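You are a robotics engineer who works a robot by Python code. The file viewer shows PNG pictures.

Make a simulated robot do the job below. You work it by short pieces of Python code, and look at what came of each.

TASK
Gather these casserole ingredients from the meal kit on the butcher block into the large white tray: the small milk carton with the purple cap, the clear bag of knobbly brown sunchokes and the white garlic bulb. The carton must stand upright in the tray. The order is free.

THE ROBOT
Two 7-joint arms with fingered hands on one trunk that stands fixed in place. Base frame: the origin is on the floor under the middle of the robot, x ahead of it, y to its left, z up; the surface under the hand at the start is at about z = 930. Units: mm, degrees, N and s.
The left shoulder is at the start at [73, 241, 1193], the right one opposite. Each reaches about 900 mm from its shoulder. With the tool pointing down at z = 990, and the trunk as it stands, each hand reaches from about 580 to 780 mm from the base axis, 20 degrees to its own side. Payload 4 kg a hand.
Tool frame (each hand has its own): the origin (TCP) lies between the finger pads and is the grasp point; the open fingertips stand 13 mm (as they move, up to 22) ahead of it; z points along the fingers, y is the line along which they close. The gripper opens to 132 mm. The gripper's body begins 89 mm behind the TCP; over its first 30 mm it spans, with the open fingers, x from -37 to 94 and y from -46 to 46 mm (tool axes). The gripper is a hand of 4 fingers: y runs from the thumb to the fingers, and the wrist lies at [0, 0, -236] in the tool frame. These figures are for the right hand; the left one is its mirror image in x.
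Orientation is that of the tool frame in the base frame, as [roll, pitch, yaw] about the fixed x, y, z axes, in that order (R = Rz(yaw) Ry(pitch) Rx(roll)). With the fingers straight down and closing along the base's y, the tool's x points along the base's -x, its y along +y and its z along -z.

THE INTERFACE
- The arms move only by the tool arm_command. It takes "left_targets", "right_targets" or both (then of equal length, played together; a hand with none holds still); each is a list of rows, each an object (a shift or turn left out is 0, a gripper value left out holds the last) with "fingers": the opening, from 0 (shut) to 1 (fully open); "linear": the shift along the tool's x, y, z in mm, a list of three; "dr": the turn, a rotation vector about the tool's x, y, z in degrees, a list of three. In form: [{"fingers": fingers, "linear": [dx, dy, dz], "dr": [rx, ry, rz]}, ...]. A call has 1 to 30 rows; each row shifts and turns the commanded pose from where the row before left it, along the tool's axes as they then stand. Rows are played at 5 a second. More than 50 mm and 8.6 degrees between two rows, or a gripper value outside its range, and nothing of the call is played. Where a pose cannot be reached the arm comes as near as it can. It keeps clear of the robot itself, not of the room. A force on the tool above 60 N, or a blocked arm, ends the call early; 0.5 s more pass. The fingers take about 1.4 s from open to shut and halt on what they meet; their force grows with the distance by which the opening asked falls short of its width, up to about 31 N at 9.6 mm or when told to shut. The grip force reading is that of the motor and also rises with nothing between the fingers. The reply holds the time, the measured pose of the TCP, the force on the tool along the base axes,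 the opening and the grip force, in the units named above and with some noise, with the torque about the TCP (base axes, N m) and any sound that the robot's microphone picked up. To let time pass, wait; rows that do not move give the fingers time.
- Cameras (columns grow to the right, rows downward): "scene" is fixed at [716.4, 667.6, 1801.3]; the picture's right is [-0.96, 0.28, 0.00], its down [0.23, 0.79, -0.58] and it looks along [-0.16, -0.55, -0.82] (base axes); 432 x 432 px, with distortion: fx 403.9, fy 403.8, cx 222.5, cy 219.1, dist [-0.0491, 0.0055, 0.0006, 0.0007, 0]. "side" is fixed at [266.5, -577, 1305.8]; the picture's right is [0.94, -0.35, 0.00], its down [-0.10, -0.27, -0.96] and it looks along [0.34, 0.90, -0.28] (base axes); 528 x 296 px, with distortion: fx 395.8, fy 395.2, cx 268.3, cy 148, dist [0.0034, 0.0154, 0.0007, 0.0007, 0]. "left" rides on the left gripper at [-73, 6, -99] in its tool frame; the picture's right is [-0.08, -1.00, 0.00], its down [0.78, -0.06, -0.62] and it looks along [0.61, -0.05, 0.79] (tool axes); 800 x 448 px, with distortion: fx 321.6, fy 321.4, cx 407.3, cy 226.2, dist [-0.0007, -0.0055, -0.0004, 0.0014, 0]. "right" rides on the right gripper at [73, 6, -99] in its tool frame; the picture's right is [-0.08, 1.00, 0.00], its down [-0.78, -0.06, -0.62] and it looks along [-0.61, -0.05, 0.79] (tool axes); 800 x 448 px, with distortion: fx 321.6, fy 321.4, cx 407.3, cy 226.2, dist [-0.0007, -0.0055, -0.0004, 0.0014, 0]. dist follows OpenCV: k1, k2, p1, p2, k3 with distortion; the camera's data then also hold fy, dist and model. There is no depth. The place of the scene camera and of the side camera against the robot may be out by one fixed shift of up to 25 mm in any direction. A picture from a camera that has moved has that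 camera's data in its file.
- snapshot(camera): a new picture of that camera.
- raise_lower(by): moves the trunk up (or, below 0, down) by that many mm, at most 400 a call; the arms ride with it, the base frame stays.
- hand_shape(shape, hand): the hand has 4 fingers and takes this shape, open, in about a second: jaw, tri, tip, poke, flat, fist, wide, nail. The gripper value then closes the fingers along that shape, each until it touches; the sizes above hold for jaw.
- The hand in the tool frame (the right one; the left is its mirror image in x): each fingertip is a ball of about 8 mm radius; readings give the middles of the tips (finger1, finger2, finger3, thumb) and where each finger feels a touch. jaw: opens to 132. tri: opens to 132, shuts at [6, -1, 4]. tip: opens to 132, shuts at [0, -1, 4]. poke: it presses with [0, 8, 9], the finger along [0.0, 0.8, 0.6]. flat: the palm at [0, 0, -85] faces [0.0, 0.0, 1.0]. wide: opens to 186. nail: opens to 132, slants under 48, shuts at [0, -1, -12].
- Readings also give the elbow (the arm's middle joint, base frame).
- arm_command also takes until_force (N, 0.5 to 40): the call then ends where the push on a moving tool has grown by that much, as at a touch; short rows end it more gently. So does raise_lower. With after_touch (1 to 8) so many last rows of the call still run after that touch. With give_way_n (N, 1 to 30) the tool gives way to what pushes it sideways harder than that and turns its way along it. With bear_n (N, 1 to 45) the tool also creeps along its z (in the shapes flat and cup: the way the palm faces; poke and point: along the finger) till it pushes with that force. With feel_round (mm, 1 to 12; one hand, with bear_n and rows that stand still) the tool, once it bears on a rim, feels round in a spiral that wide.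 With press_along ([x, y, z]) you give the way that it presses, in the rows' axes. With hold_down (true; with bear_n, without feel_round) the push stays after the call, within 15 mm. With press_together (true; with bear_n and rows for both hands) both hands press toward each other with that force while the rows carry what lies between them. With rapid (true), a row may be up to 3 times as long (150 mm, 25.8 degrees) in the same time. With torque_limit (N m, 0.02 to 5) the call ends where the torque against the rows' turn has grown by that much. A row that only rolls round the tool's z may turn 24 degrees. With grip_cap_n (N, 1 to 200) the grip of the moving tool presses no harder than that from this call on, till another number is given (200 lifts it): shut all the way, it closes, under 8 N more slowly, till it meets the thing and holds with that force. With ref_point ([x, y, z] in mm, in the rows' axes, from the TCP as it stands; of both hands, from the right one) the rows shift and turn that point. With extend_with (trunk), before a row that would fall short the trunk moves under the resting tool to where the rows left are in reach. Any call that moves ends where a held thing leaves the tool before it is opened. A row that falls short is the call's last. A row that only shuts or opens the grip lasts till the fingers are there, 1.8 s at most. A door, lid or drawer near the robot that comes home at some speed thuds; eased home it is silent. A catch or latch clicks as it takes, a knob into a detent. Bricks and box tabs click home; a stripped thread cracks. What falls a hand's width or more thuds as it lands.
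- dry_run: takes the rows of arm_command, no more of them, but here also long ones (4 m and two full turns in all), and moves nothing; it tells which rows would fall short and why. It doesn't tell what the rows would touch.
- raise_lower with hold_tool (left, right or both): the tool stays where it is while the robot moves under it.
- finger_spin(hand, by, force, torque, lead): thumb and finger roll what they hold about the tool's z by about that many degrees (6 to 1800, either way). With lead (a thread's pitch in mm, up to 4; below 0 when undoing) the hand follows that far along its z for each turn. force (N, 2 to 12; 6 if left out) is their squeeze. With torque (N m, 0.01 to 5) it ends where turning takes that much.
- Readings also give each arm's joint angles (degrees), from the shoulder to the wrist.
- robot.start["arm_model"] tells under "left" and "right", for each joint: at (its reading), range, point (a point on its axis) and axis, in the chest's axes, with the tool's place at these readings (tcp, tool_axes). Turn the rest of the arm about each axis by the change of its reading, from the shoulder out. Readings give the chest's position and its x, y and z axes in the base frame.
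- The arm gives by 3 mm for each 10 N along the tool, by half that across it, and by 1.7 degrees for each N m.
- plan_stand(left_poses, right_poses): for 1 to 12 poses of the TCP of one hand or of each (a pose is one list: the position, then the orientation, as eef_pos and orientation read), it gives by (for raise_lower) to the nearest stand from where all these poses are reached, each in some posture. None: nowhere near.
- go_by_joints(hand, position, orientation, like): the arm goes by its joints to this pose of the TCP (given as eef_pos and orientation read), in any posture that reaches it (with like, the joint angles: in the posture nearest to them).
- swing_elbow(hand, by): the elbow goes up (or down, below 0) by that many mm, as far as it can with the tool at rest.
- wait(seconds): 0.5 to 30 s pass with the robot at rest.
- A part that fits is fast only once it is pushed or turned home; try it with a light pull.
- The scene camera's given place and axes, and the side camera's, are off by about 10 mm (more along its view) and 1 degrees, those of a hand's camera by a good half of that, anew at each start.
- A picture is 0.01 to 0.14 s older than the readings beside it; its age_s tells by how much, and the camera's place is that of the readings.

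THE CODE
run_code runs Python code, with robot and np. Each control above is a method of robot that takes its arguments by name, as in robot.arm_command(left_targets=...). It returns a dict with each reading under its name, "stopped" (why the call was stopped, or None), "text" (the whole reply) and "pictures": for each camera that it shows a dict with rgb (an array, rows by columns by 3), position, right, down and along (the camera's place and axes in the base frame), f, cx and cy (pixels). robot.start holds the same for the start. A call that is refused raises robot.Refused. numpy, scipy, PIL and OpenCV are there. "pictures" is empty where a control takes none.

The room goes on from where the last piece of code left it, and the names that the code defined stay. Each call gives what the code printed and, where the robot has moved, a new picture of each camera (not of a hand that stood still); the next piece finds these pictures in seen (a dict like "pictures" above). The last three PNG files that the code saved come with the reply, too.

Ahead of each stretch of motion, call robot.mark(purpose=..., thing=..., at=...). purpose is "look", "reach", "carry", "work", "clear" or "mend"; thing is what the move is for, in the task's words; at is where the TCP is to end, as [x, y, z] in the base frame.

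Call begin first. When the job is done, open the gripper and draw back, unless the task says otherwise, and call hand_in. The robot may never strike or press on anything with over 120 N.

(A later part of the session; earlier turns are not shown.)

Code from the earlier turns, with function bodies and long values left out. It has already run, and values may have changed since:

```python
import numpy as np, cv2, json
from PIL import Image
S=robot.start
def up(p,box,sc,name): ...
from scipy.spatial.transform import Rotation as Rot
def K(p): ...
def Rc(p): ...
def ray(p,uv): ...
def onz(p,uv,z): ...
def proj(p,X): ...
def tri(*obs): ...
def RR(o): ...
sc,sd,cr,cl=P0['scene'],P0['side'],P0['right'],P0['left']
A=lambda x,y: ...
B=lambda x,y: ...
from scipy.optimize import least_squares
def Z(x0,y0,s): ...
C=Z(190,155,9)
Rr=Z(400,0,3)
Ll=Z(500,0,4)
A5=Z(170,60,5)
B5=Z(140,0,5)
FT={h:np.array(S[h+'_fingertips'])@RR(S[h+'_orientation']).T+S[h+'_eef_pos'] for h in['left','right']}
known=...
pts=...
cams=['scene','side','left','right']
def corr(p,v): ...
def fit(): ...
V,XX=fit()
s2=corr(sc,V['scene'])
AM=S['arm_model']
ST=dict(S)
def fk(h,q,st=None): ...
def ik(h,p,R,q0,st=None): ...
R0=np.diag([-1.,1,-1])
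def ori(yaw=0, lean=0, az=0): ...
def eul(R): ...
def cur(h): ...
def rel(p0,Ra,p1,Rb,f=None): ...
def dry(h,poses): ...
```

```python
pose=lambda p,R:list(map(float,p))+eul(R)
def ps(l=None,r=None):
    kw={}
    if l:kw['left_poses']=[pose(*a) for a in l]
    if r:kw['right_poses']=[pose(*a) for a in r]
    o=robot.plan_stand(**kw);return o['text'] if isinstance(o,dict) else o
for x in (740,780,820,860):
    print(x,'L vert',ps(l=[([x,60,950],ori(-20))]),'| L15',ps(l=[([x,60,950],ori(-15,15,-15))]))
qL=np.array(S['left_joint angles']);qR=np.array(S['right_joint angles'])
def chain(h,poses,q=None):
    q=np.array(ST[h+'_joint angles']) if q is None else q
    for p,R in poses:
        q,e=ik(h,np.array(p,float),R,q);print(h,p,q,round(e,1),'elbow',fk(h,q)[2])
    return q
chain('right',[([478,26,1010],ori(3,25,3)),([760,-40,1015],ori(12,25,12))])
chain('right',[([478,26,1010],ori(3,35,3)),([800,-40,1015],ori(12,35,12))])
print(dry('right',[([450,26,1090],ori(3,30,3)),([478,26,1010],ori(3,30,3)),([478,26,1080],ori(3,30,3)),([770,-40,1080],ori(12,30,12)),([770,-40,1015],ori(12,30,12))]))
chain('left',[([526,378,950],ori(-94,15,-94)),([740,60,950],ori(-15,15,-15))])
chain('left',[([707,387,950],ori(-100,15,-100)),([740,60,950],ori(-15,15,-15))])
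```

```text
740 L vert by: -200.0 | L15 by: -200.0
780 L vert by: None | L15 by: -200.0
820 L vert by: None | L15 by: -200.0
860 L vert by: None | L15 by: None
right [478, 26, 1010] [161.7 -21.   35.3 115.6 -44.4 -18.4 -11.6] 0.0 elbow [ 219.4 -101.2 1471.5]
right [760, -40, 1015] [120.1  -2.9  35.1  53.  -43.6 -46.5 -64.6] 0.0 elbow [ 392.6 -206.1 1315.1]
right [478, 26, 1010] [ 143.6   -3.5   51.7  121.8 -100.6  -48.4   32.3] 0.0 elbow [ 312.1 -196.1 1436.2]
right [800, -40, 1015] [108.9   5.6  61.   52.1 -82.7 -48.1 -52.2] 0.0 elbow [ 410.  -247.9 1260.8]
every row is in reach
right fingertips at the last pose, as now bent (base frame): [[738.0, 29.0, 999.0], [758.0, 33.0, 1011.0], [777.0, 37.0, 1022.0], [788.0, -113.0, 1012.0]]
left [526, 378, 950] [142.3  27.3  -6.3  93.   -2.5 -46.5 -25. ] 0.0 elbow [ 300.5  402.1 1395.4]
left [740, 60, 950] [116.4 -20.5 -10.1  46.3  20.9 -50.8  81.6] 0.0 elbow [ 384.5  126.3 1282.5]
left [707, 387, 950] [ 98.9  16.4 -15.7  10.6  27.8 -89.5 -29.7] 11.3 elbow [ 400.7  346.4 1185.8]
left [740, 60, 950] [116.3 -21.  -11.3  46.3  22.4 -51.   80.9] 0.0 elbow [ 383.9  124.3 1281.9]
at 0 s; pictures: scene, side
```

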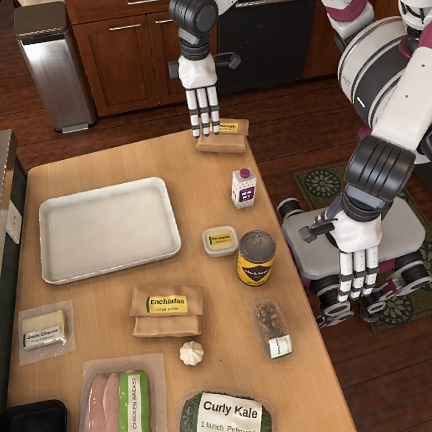

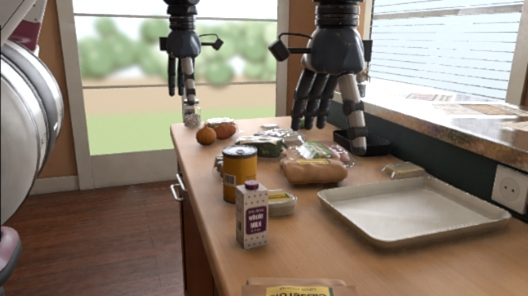

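```python
from scipy.spatial.transform import Slerp
def plan(h,way,f=None,vl=40.,va=7.5,blend=40.,fwin=(0,1),start=None,nmin=2):
    """flowing path through way=[(p,R),...]; corners rounded; eased ends"""
    p0,Ra=start or cur(h)
    P=[np.array(p0,float)]+[np.array(w[0],float) for w in way];Rs=Rot.from_matrix([Ra]+[w[1] for w in way])
    d=[max(np.linalg.norm(P[i+1]-P[i])/vl,np.degrees((Rs[i].inv()*Rs[i+1]).magnitude())/va,1e-3) for i in range(len(way))]
    s=np.r_[0,np.cumsum(d)];L=s[-1];P=np.array(P);sl=Slerp(s,Rs)
    def lin(u):
        u=np.clip(u,0,L);return np.array([np.interp(u,s,P[:,k]) for k in range(3)]).T,sl(u)
    def at(u):
        w=min(blend/vl,u,L-u)
        pp,rr=lin(np.linspace(u-w,u+w,9));return pp.mean(0),rr.mean().as_matrix()
    n=max(nmin,int(np.ceil(L+1.5)));v=np.minimum(1,np.minimum((np.arange(n)+1)/2.5,(n-np.arange(n))/2.5));u=np.cumsum(v)/v.sum()*L
    poses=[at(min(x,L)) for x in u];rows=[];p,R=P[0],Ra;f0=ST[h+'_width']/132
    for i,(p1,R1) in enumerate(poses):
        ff=None
        if f is not None: ff=float(np.clip(f0+(f-f0)*np.clip(((i+1)/n-fwin[0])/(fwin[1]-fwin[0]),0,1),0,1))
        rows.append(rel(p,R,p1,R1,ff));p,R=p1,R1
    return rows,poses
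def show(o,h):
    global ST
    ST=o
    print('stopped',o['stopped'],'t',o['time'])
    for l in o['text'].split('\n'):
        if not l.startswith(('right' if h=='left' else 'left')+'_') and not l.startswith(('chest axes','time')): print(' ',l)
def go(h,rows,**kw):
    o=robot.arm_command(**{h+'_targets':rows},**kw);show(o,h);return o
Rb=ori(-94,20,-94); pb=np.array([526,378,950.])
pre=pb-Rb[:,2]*105
rows,poses=plan('left',[(pre,Rb)],f=0.88)
print(len(rows),pre); t=robot.dry_run(left_targets=rows)['text'];print(t)
if 'every row' in t:
    robot.mark(purpose='reach',thing='clear bag of sunchokes',at=pre.tolist())
    o=go('left',rows)
```

```text
15 [ 528.5  413.8 1048.7]
every row is in reach
left fingertips at the last pose, as now bent (base frame): [[601.0, 385.0, 1052.0], [602.0, 407.0, 1044.0], [604.0, 428.0, 1036.0], [452.0, 417.0, 1045.0]]
stopped None t 3.5
  left_eef_pos: [528.7, 411.4, 1049.5]
  left_orientation: [-179.7, 20.0, 86.1]
  left_force: [-0.5, 0.0, 0.3]
  left_ft_torque: [-0.02, 0.01, -0.01]
  left_width: 116.9
  left_grasp_force: 0.0
  left_shape: jaw
  left_fingertips: [[-23.1, 66.9, 6.7], [-0.3, 66.0, 5.9], [22.8, 66.4, 6.3], [-0.1, -67.6, 3.5]]
  left_joint angles: [151.0, 30.9, -8.3, 83.9, -2.6, -65.1, -26.4]
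  left_elbow: [259.1, 419.9, 1415.0]
  left joints allow a turn about the tool's z of: [180.0, -240.0]
  trunk travel left (down, up): [-206.0, 145.0]
  chest position: [52.5, 0.7, 1194.6]
at 4 s; pictures: scene, left, side
```

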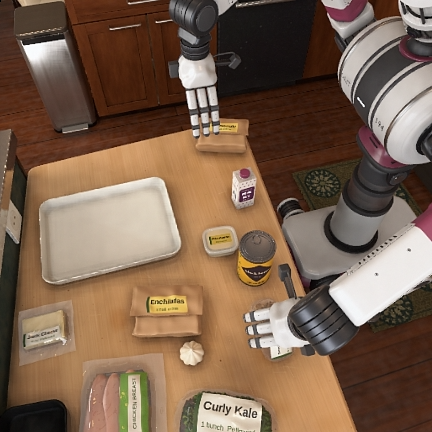

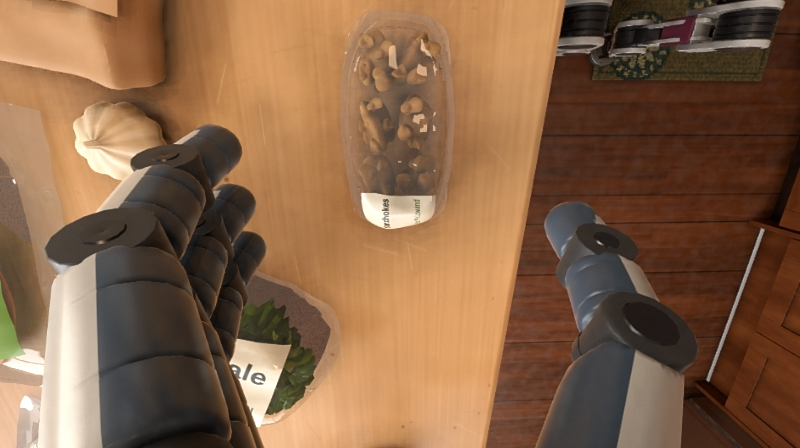

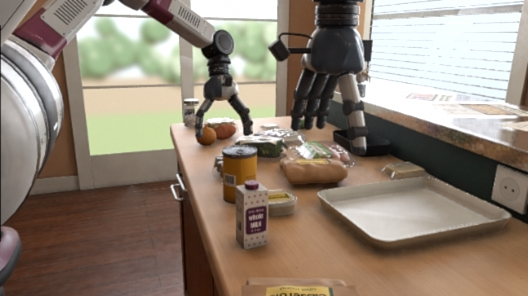

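```python
P1=dict(seen);l1=P1['left'];print(l1['position'],l1['age_s'])
up(l1,(300,0,500,250),5,'a.png');up(l1,(0,0,300,220),4,'b.png');up(P1['side'],(195,130,275,200),10,'c.png')
```

```text
[ 530.3  377.  1167.9] 0.016
at 4 s; pictures: a.png, b.png, c.png
```

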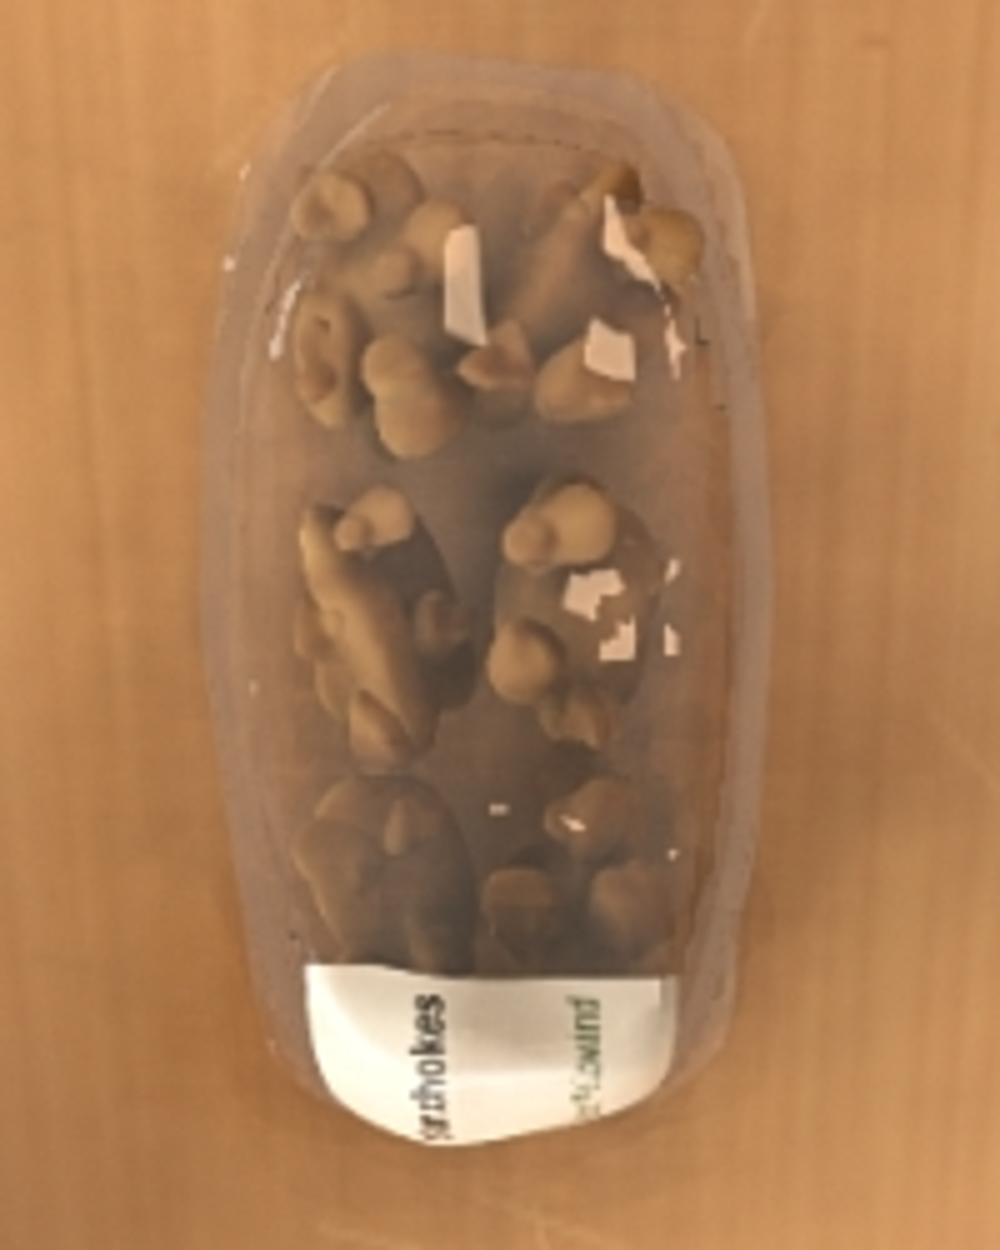

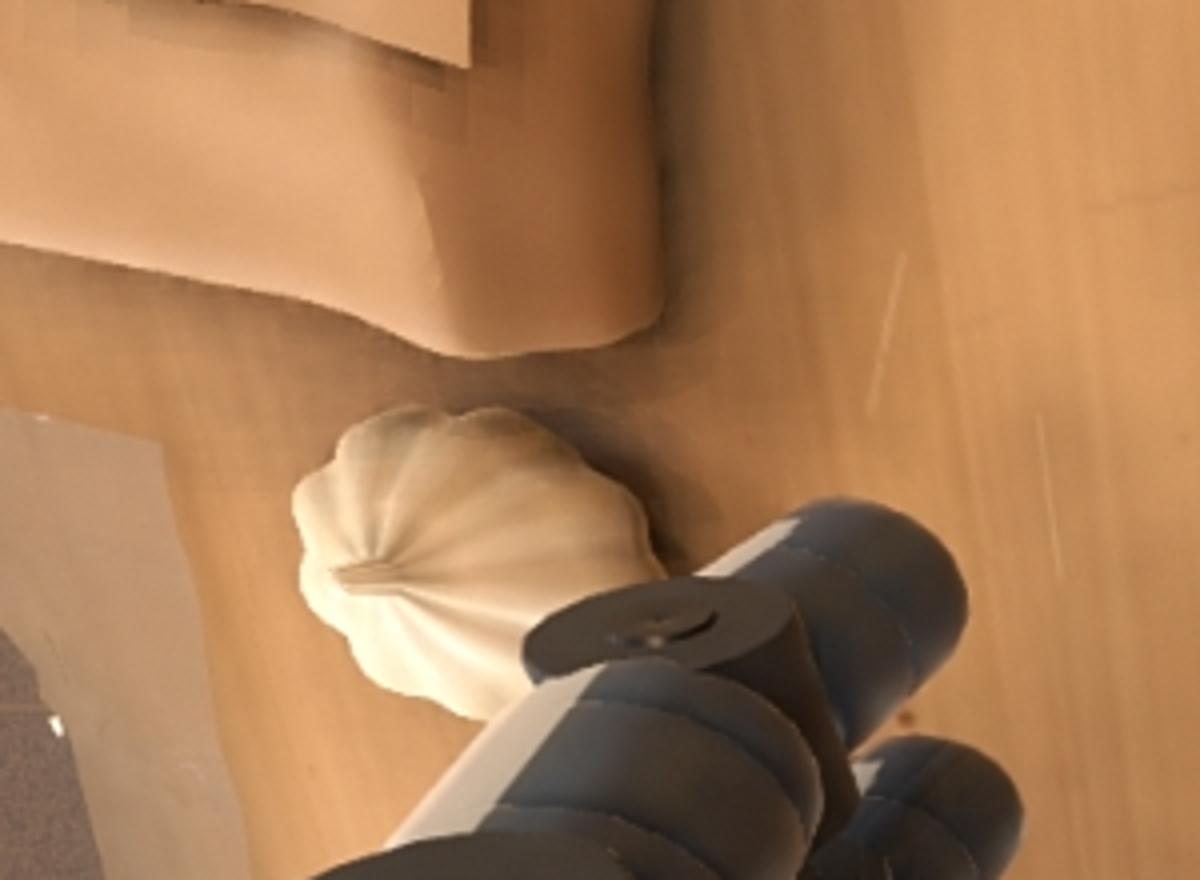

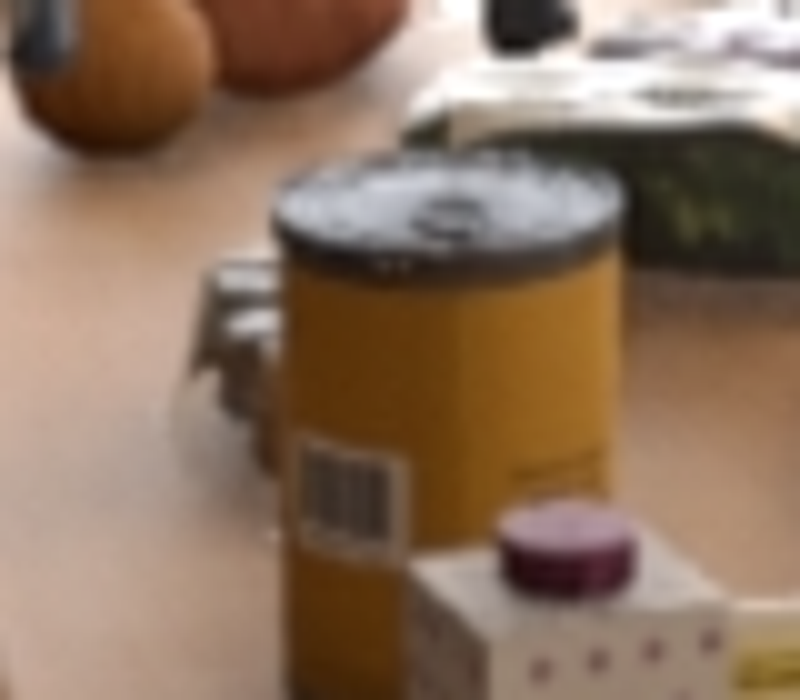

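```python
La=Z(300,0,5);Lb=Z(0,0,4);A8=Z(160,280,8)
pts.update({'lab1':[(sc,'scene',A8(872,482)),(l1,'left',La(305,966))],
'lab2':[(sc,'scene',A8(1030,438)),(l1,'left',La(676,977))],
'knob':[(sc,'scene',A8(911,288)),(l1,'left',La(570,520))],
'gtip':[(sc,'scene',A8(250,560)),(l1,'left',Lb(338,576))],
'tab_spot':[(sc,'scene',A8(485,644)),(l1,'left',Lb(907,718))],
'tab_chick':[(sc,'scene',A8(22,586)),(l1,'left',Lb(160,442))],
'flap':[(sc,'scene',A8(336,277)),(l1,'left',Lb(470,68))]})
V,XX=fit();s2=corr(sc,V['scene']);d2=corr(sd,V['side']);l2=corr(l1,V['left'])
for z in(932,945):
  print(z,'bag outline',[onz(l2,La(*u),z)[:2] for u in [(490,55),(205,400),(200,600),(245,950),(772,400),(775,600),(745,930),(480,1140)]])
  print(z,'scene',[onz(s2,A8(*u),z)[:2] for u in [(850,148),(725,300),(770,480),(1020,340),(1070,520),(980,650)]])
print('sunchokes',[onz(l2,La(*u),955)[:2] for u in [(295,210),(700,240),(295,620),(660,570),(295,850),(670,900),(490,135)]])
print('garlic',[onz(s2,A8(*u),952)[:2] for u in [(157,585),(353,575),(260,485),(255,686)]])
print('ench corner',tri((s2,A8(318,432)),(l2,Lb(655,325))),tri((s2,A8(285,425)),(l2,Lb(470,355))))
print('tray floor',[onz(s2,A(*u),934) for u in [(625,345),(700,590),(205,465),(215,700)]],[onz(d2,B(*u),934) for u in [(735,455),(1095,395)]])
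def draw(p,lines,box,s,name):
    im=np.array(Image.fromarray(p['rgb']).crop(box).resize(((box[2]-box[0])*s,(box[3]-box[1])*s),Image.BICUBIC))
    for L in lines:
        uv=(proj(p,np.array(L,float))+.5-box[:2])*s-.5
        cv2.polylines(im,[uv.astype(np.int32)],False,(255,0,0),1)
    Image.fromarray(im).save(name)
rect=lambda x0,x1,y0,y1,z:[[x0,y0,z],[x1,y0,z],[x1,y1,z],[x0,y1,z],[x0,y0,z]]
LL=[rect(668,992,-98,150,959),rect(690,970,-76,128,934)]
draw(s2,LL,(30,165,195,295),7,'a.png');draw(d2,LL,(305,165,520,260),6,'b.png')
```

```text
rms 0.4074262246173599 2.3252792275789997
{'scene': array([-17.7,  -5.7,  23.5,   0.2,   0.9,   0.1]), 'side': array([  6.4,   7.1, -15.8,   0.3,   0.5,  -0.7]), 'left': array([-1.9, -1.9,  1.2,  0.1,  0.3,  1. ]), 'right': array([-1.6, -0.5, -9.3, -0. , -0.1,  0.3])}
cap [ 477.7   27.5 1048.1] [[0.2, 0.0], [0.2, 0.0]]
can [ 519.   235.1 1046. ] [[-0.1, 0.0], [-0.1, -0.0]]
c_b_xp_yp [500.   48.2 929.8] [[-0.0, 0.3], [0.1, 0.1]]
c_b_xm_yp [453.6  45.5 930.6] [[-0.2, 0.3], [0.0, 0.1], [0.0, 0.0]]
c_t_xm_yp [ 453.8   44.7 1038.5] [[0.0, -0.0], [0.0, 0.0]]
c_t_xm_ym [ 456.6    7.1 1038.5] [[0.1, 0.0], [0.1, 0.0]]
c_t_xp_ym [ 502.     8.9 1037.3] [[0.2, 0.0], [0.1, -0.0]]
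p1 [600.1 127.1 958.9] [[-0.2, -0.0], [0.0, -0.1]]
p2 [602.1 150.2 958.3] [[-0.2, -0.0], [0.0, -0.1]]
p3 [547.9 130.8 959.4] [[-0.4, -0.0], [0.0, -0.1]]
p4 [549.9 154.  959.7] [[-0.5, -0.0], [0.0, -0.1]]
e1 [776.9 288.1 981.9] [[0.8, 0.2], [-0.2, 0.3]]
e2 [695.8 308.7 978.6] [[0.0, 0.0], [-0.0, 0.0]]
e3 [690.4 271.9 979.5] [[-0.2, -0.0], [0.0, -0.1]]
sock [1046.2  -33.5  985.5] [[0.2, 0.3], [-0.2, 0.2], [-0.1, 0.1]]
t1 [674.  -89.7 957.9] [[-0.6, 0.0], [-0.2, 0.4], [-1.1, 0.3]]
t2 [676.2 144.2 956.5] [[0.0, 0.0], [0.0, -0.0]]
t3 [985.6 144.  959.8] [[0.3, 0.2], [0.3, -0.2]]
t4 [986.  -93.  957.1] [[1.4, 0.8], [1.7, -1.2], [0.2, -0.5]]
lab1 [552.6 415.1 981.3] [[0.0, 0.0], [-0.0, -0.0]]
lab2 [509.5 416.7 983.6] [[0.5, -0.0], [-0.1, -0.0]]
knob [520.8 366.2 970.3] [[0.6, 0.1], [-0.1, -0.1]]
gtip [708.6 385.3 972.7] [[-0.5, -0.7], [0.1, 0.2]]
tab_spot [654.  413.7 930.7] [[0.0, 0.7], [0.1, -0.2]]
tab_chick [768.3 364.7 932.2] [[-0.9, 0.6], [0.3, -0.2]]
flap [668.  324.3 979.1] [[0.2, 0.6], [-0.0, -0.1]]
932 bag outline [array([528.4, 309.6]), array([566.9, 349. ]), array([569.5, 374.2]), array([566.6, 423. ]), array([491.4, 349.7]), array([490.1, 375.2]), array([492.9, 421.5]), array([532.8, 453.3])]
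932 scene [array([514.1, 308. ]), array([563.1, 341. ]), array([567.9, 392.6]), array([488.8, 375.2]), array([494.7, 425.8]), array([530.3, 451. ])]
945 bag outline [array([528.6, 313.2]), array([565. , 350.5]), array([567.4, 374.2]), array([564.7, 420.4]), array([493.6, 351.1]), array([492.4, 375.2]), array([495.1, 418.9]), array([532.8, 448.9])]
945 scene [array([517.4, 313.2]), array([565.6, 345.7]), array([570.4, 396.4]), array([492.4, 379.3]), array([498.2, 429.2]), array([533.3, 454. ])]
sunchokes [array([551.6, 331.5]), array([504.4, 334.9]), array([554.2, 376.8]), array([508.7, 371.5]), array([555.9, 405.3]), array([506.9, 412.8]), array([528.9, 324. ])]
garlic [array([732. , 379.9]), array([683. , 391.6]), array([700.1, 362. ]), array([714.2, 411.8])]
ench corner (array([680.7, 347.8, 935.5]), [1.2, 1.2]) (array([689.9, 354. , 963.6]), [1.7, 1.7])
tray floor [array([689.4, -87.8, 934. ]), array([683.4, 118.3, 934. ]), array([972.8, -64.8, 934. ]), array([976. , 112.5, 934. ])] [array([705.4, 121.6, 934. ]), array([966.1, 127.7, 934. ])]
at 4 s; pictures: a.png, b.png
```

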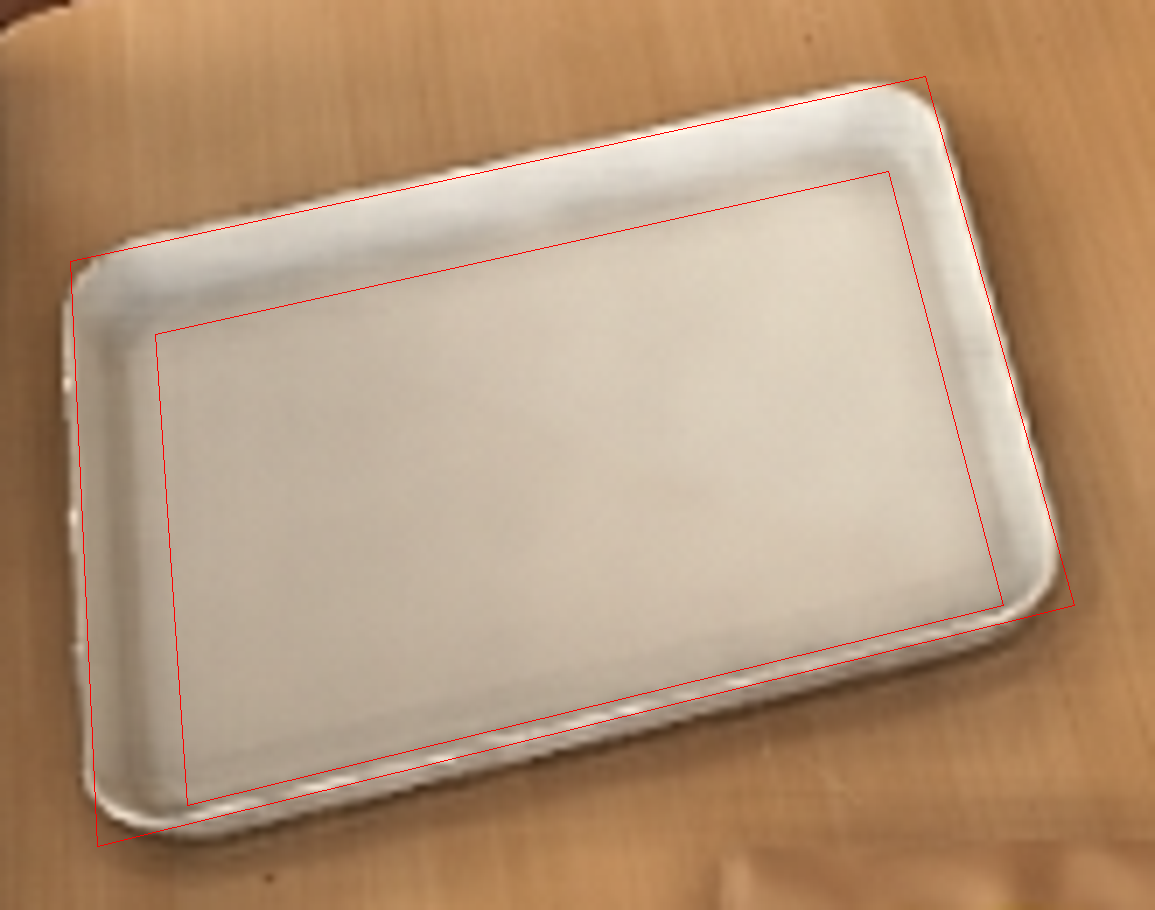

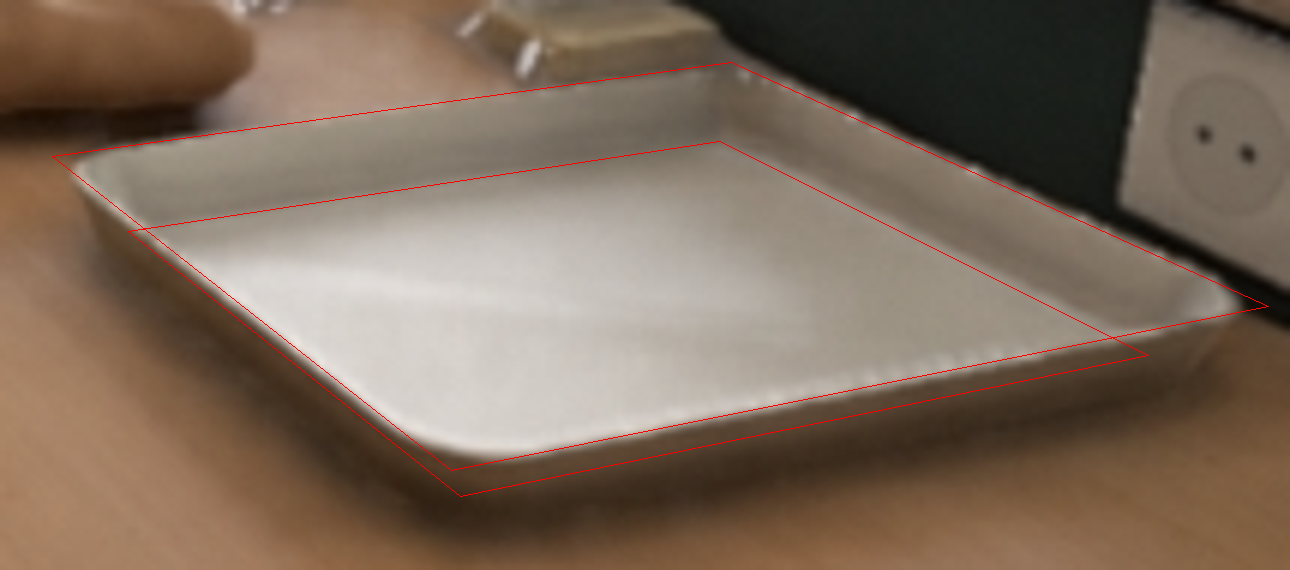

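```python
Rb=ori(-92,20,-92); pb=np.array([530.5,385,961.])
robot.mark(purpose='reach',thing='clear bag of sunchokes',at=pb.tolist())
rows,poses=plan('left',[(pb,Rb)],f=0.8,vl=25)
o=go('left',rows)
if not o['stopped']:
    o=go('left',[{'fingers':0.0}],grip_cap_n=18)
```

```text
stopped None t 5.2
  left_eef_pos: [529.9, 387.4, 959.1]
  left_orientation: [179.6, 20.1, 87.7]
  left_force: [0.0, -0.2, 0.3]
  left_ft_torque: [0.01, -0.02, 0.0]
  left_width: 104.4
  left_grasp_force: 0.0
  left_shape: jaw
  left_fingertips: [[-23.2, 59.9, 6.0], [0.3, 59.4, 6.2], [23.6, 59.1, 5.1], [0.5, -58.3, 5.2]]
  left_joint angles: [142.4, 32.0, -5.3, 89.4, -1.4, -51.2, -26.5]
  left_elbow: [287.3, 424.3, 1385.7]
  left joints allow a turn about the tool's z of: [180.0, -240.0]
  trunk travel left (down, up): [-206.0, 145.0]
  chest position: [52.5, 0.6, 1194.6]
stopped None t 8.3
  left_eef_pos: [530.0, 387.5, 959.3]
  left_orientation: [179.7, 20.1, 87.5]
  left_force: [0.9, -0.9, 0.6]
  left_mean force: [0.36, -0.23, 0.04]
  left_ft_torque: [-0.02, 0.0, -0.01]
  left_width: 34.7
  left_grasp_force: 0.1
  left_shape: jaw
  left_fingertips: [[-22.9, 20.7, 5.1], [0.0, 21.3, 5.5], [22.5, 24.7, 5.9], [0.1, -31.9, 4.6]]
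  left_joint angles: [142.4, 32.0, -5.3, 89.3, -1.4, -51.2, -26.5]
  left_elbow: [290.2, 424.0, 1384.6]
  left joints allow a turn about the tool's z of: [180.0, -240.0]
  trunk travel left (down, up): [-206.0, 145.0]
  chest position: [52.6, 0.6, 1194.6]
at 8 s; pictures: scene, left, side
```

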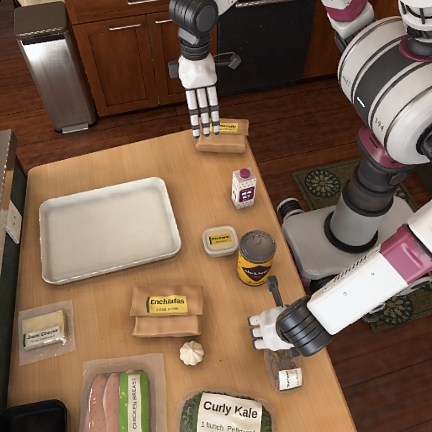

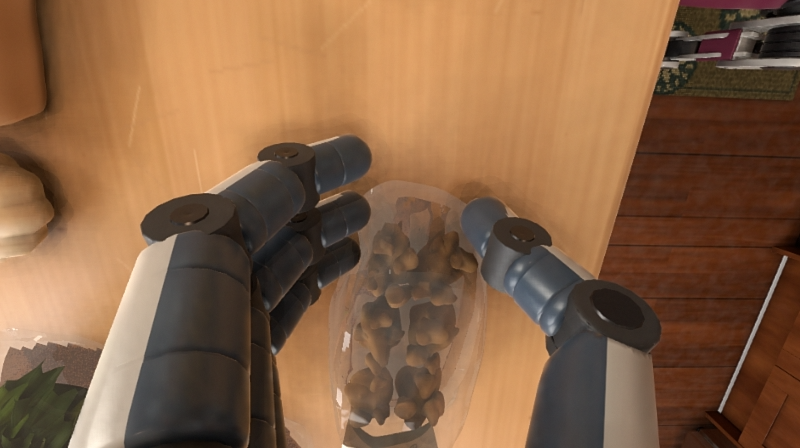

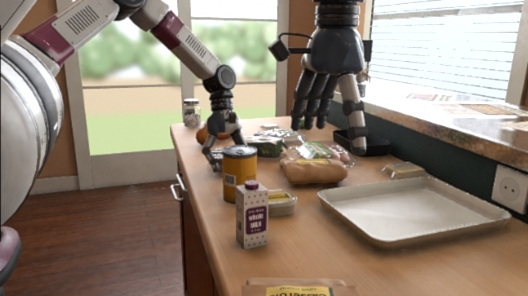

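```python
print(o['text'])
P2=dict(seen);lq=P2['left']
up(lq,(280,110,560,448),4,'a.png');up(P2['scene'],(230,280,340,420),8,'b.png');up(P2['side'],(185,100,275,200),10,'c.png')
o2=robot.snapshot(camera='left');print(o2['text'])
```

```text
time: 8.3
left_eef_pos: [530.0, 387.5, 959.3]
left_orientation: [179.7, 20.1, 87.5]
left_force: [0.9, -0.9, 0.6]
left_mean force: [0.36, -0.23, 0.04]
left_ft_torque: [-0.02, 0.0, -0.01]
left_width: 34.7
left_grasp_force: 0.1
left_shape: jaw
left_fingertips: [[-22.9, 20.7, 5.1], [0.0, 21.3, 5.5], [22.5, 24.7, 5.9], [0.1, -31.9, 4.6]]
left_joint angles: [142.4, 32.0, -5.3, 89.3, -1.4, -51.2, -26.5]
left_elbow: [290.2, 424.0, 1384.6]
right_eef_pos: [561.4, -92.3, 1162.1]
right_orientation: [-180.0, -0.1, -180.0]
right_force: [0.0, 0.1, 0.7]
right_mean force: [-0.09, -0.07, -0.03]
right_ft_torque: [0.03, -0.01, 0.01]
right_width: 132.0
right_grasp_force: 0.1
right_shape: jaw
right_fingertips: [[22.9, 74.3, 5.3], [0.5, 74.3, 5.3], [-22.9, 73.4, 5.0], [-0.3, -75.5, 3.6]]
right_joint angles: [152.5, -0.6, 25.6, 78.1, -13.6, -72.2, -63.5]
right_elbow: [281.9, -224.6, 1468.1]
left joints allow a turn about the tool's z of: [180.0, -240.0]
trunk travel left (down, up): [-206.0, 145.0]
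chest position: [52.6, 0.6, 1194.6]
chest axes: [[0.9961, 0.0, -0.0878], [0.0, 1.0, 0.0], [0.0878, 0.0, 0.9961]]
taken
at 11 s; pictures: a.png, b.png, c.png
```

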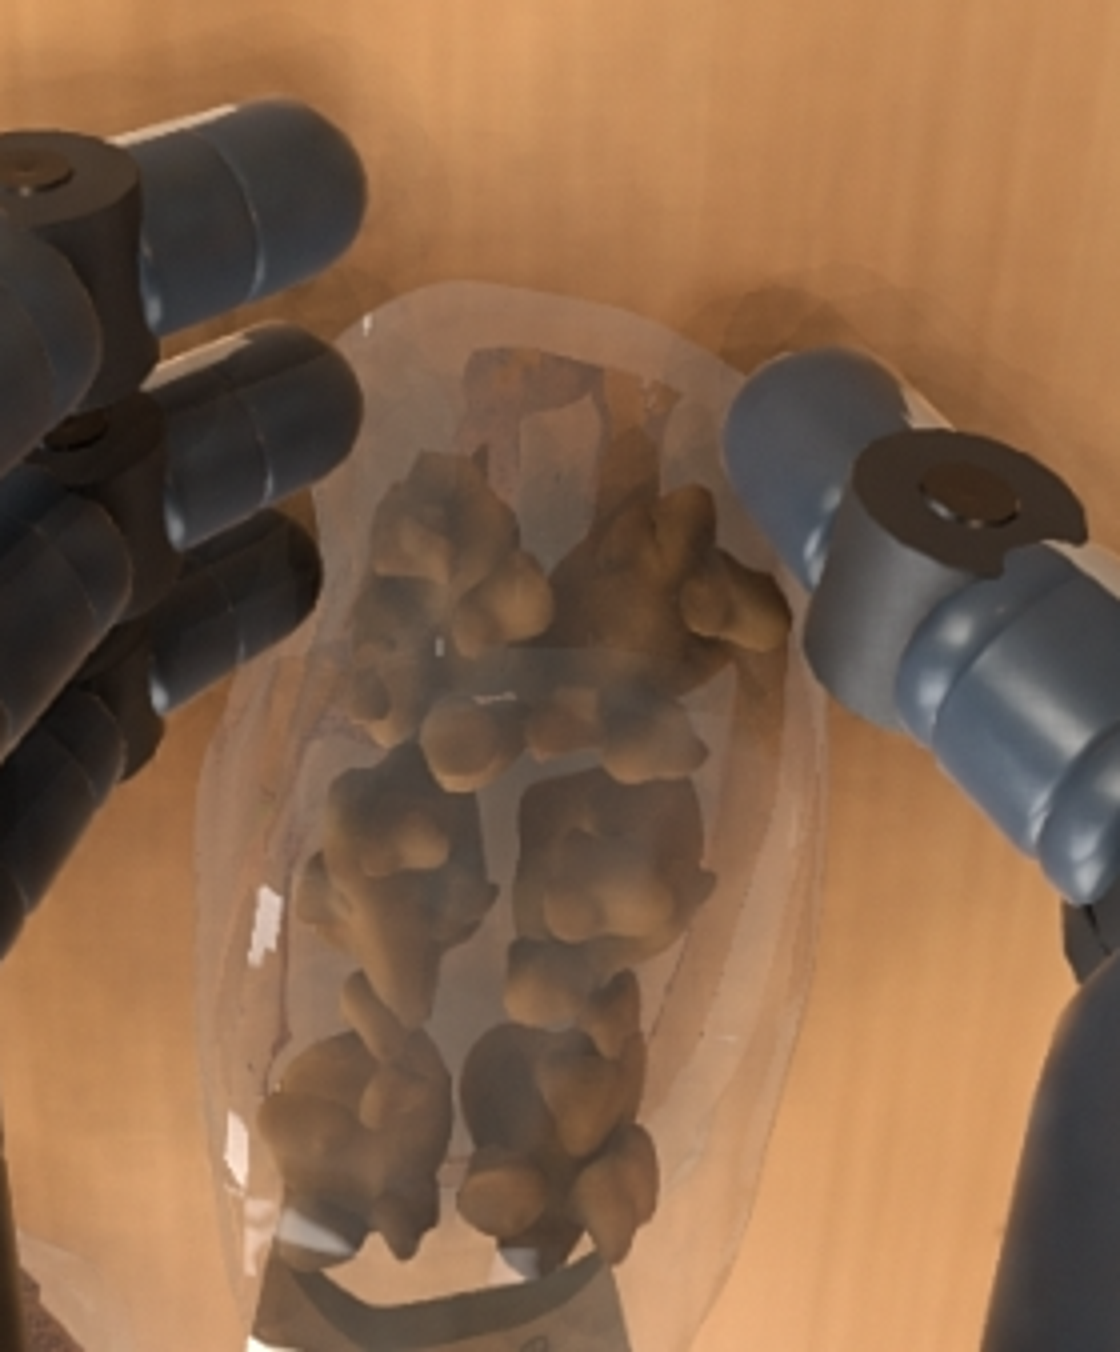

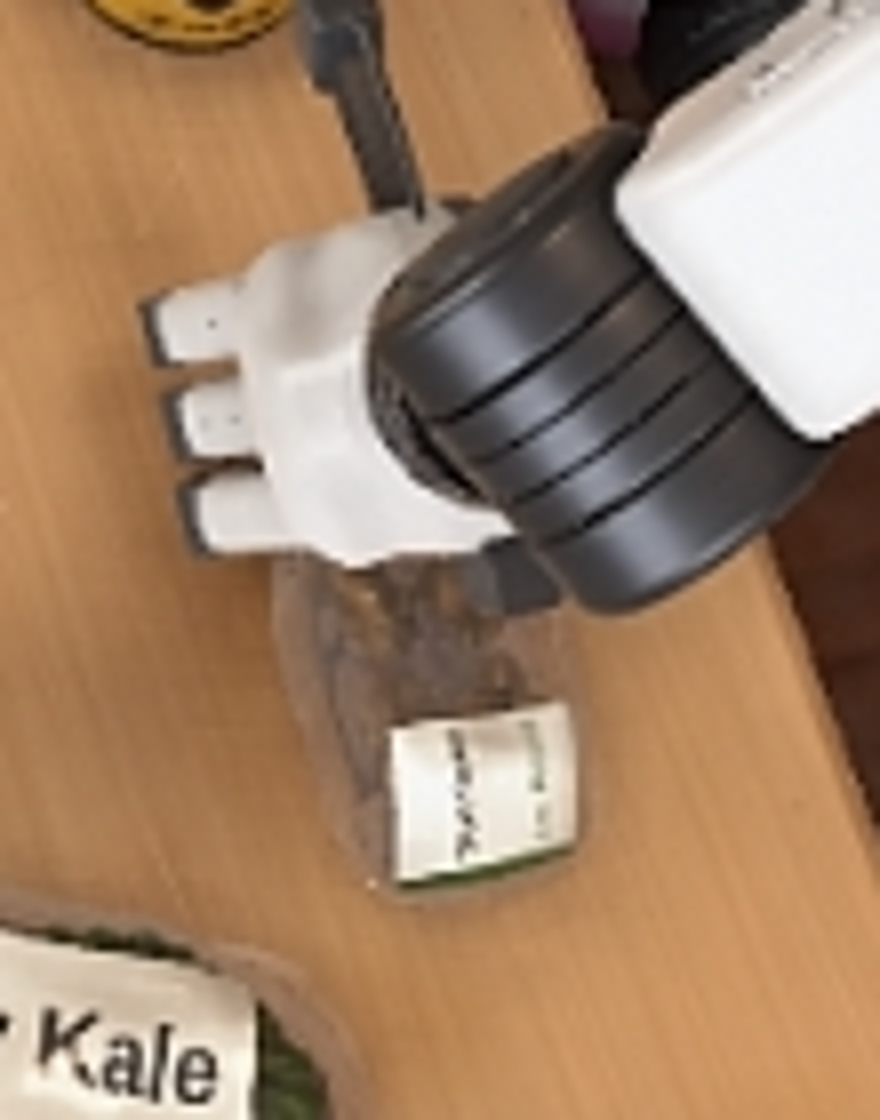

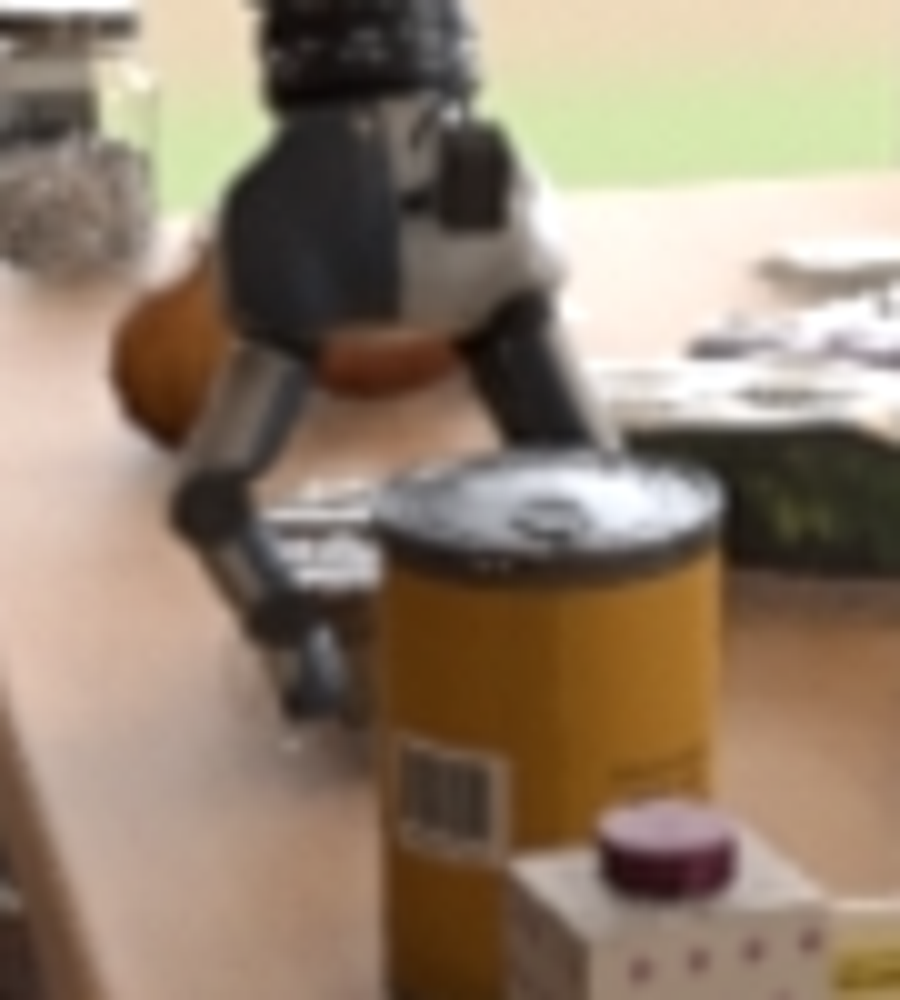

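```python
o=robot.wait(seconds=0.5);show(o,'left')
lq=robot.snapshot(camera='left')['pictures']['left'];sq=robot.snapshot(camera='scene')['pictures']['scene']
l3=corr(lq,V['left'])
Lc=Z(280,110,4);Sb=Z(230,280,8)
print(tri((s2,Sb(390,726)),(l3,Lc(268,1258))),tri((s2,Sb(570,700)),(l3,Lc(607,1250))))
print([onz(s2,Sb(*u),982) for u in [(390,726),(570,700),(575,848),(398,888)]])
print([onz(s2,A8(*u),982) for u in [(872,482),(1030,438),(1057,582),(892,635)]])
for z in (932,940,950,960):
    print(z,[onz(l3,Lc(*u),z)[:2] for u in [(460,282),(195,850),(828,750),(220,1200),(760,1200)]])
    print('   first',[onz(l2,La(*u),z)[:2] for u in [(490,55),(200,600),(775,600),(480,1140)]])
im=lq['rgb'].astype(float);im=np.clip((im-60)*1.9,0,255).astype(np.uint8)
up({'rgb':im},(280,110,560,448),4,'a.png')
```

```text
stopped None t 13.7
  left_eef_pos: [530.2, 386.9, 959.6]
  left_orientation: [179.6, 19.9, 87.7]
  left_force: [2.3, -0.8, 1.9]
  left_mean force: [1.53, -1.17, 2.42]
  left_ft_torque: [0.03, 0.02, -0.1]
  left_width: 0.0
  left_grasp_force: 18.2
  left_shape: jaw
  left_fingertips: [[-23.7, -8.6, -0.2], [-0.8, 0.4, 5.2], [23.2, -5.2, 2.1], [0.3, -9.4, 0.0]]
  left_joint angles: [142.5, 31.9, -5.3, 89.3, -1.4, -51.3, -26.5]
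  left_elbow: [289.7, 423.2, 1386.0]
  trunk travel left (down, up): [-206.0, 145.0]
  chest position: [52.5, 0.4, 1194.6]
(array([554.3, 475. , 971.6]), [0.9, 0.9]) (array([512.7, 481.2, 967.1]), [5.4, 5.4])
[array([555.6, 477.4, 982. ]), array([511.2, 484.3, 982. ]), array([523.6, 516.9, 982. ]), array([567.3, 513.1, 982. ])]
[array([552.8, 415.2, 982. ]), array([510.1, 416.1, 982. ]), array([517.4, 452.3, 982. ]), array([561.4, 452.7, 982. ])]
932 [array([535.5, 376.3]), array([569.5, 451. ]), array([487.9, 436.1]), array([569.3, 509.9]), array([490.8, 510.8])]
   first [array([528.4, 309.6]), array([569.5, 374.2]), array([490.1, 375.2]), array([532.8, 453.3])]
940 [array([535.5, 374.9]), array([567.5, 445.5]), array([490.5, 431.4]), array([567.4, 501.1]), array([493.2, 502. ])]
   first [array([528.5, 311.8]), array([568.2, 374.2]), array([491.5, 375.2]), array([532.8, 450.6])]
950 [array([535.4, 373.2]), array([565.1, 438.6]), array([493.7, 425.6]), array([565. , 490.2]), array([496.2, 491. ])]
   first [array([528.7, 314.7]), array([566.6, 374.3]), array([493.3, 375.2]), array([532.8, 447.3])]
960 [array([535.4, 371.5]), array([562.7, 431.7]), array([496.9, 419.7]), array([562.6, 479.2]), array([499.3, 480. ])]
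   first [array([528.8, 317.5]), array([565. , 374.3]), array([495.1, 375.2]), array([532.7, 444. ])]
at 14 s; pictures: scene, left, side, a.png
```

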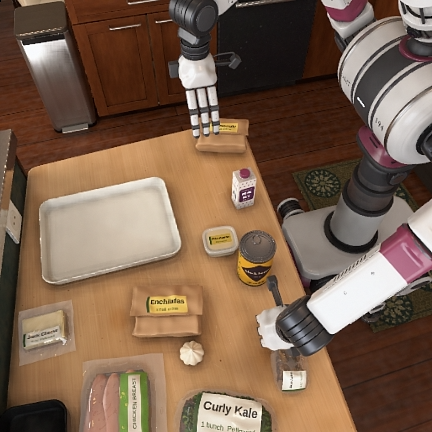

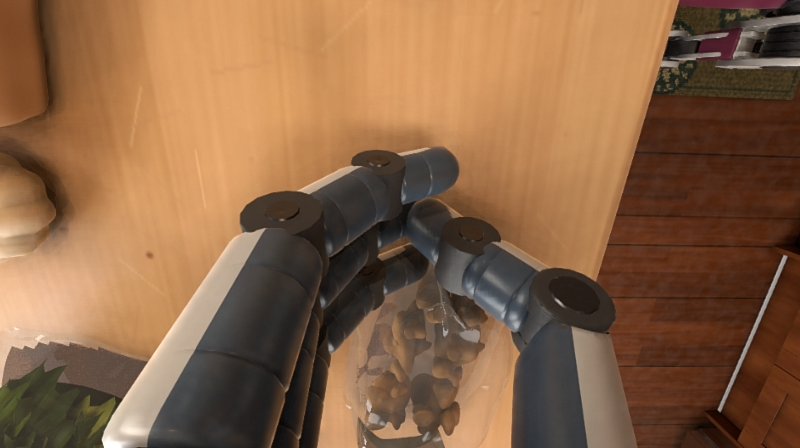

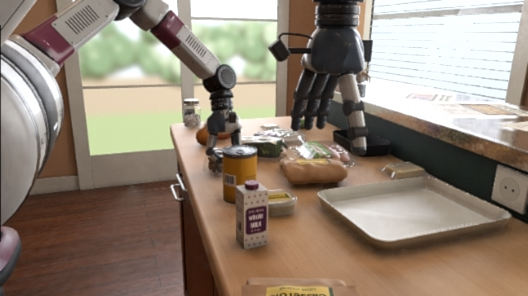

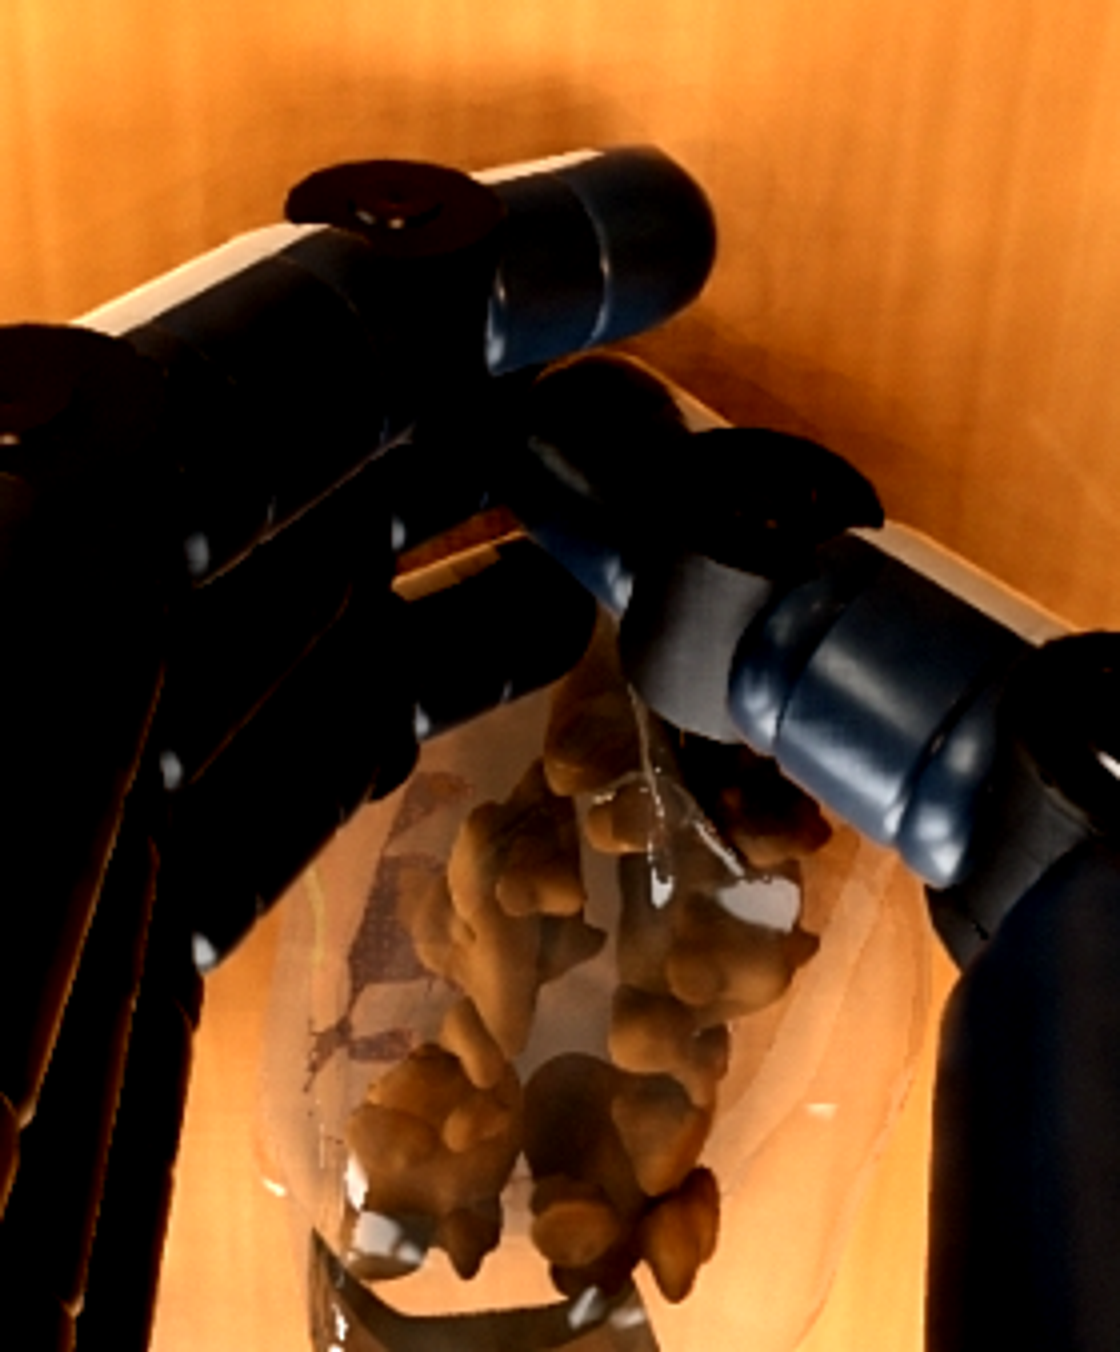

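```python
P3=dict(seen)
up(P3['left'],(300,160,560,448),4,'a.png')
def side_by(ps_,box,s,name):
    ims=[Image.fromarray(p['rgb']).crop(box).resize(((box[2]-box[0])*s,(box[3]-box[1])*s),Image.BICUBIC) for p in ps_]
    W=Image.new('RGB',(sum(i.width for i in ims),ims[0].height))
    for k,i in enumerate(ims):W.paste(i,(k*i.width,0))
    W.save(name)
side_by([sc,P2['scene'],P3['scene']],(245,290,320,405),7,'b.png');side_by([sd,P2['side'],P3['side']],(195,135,245,190),10,'c.png')
```

```text
at 14 s; pictures: a.png, b.png, c.png
```

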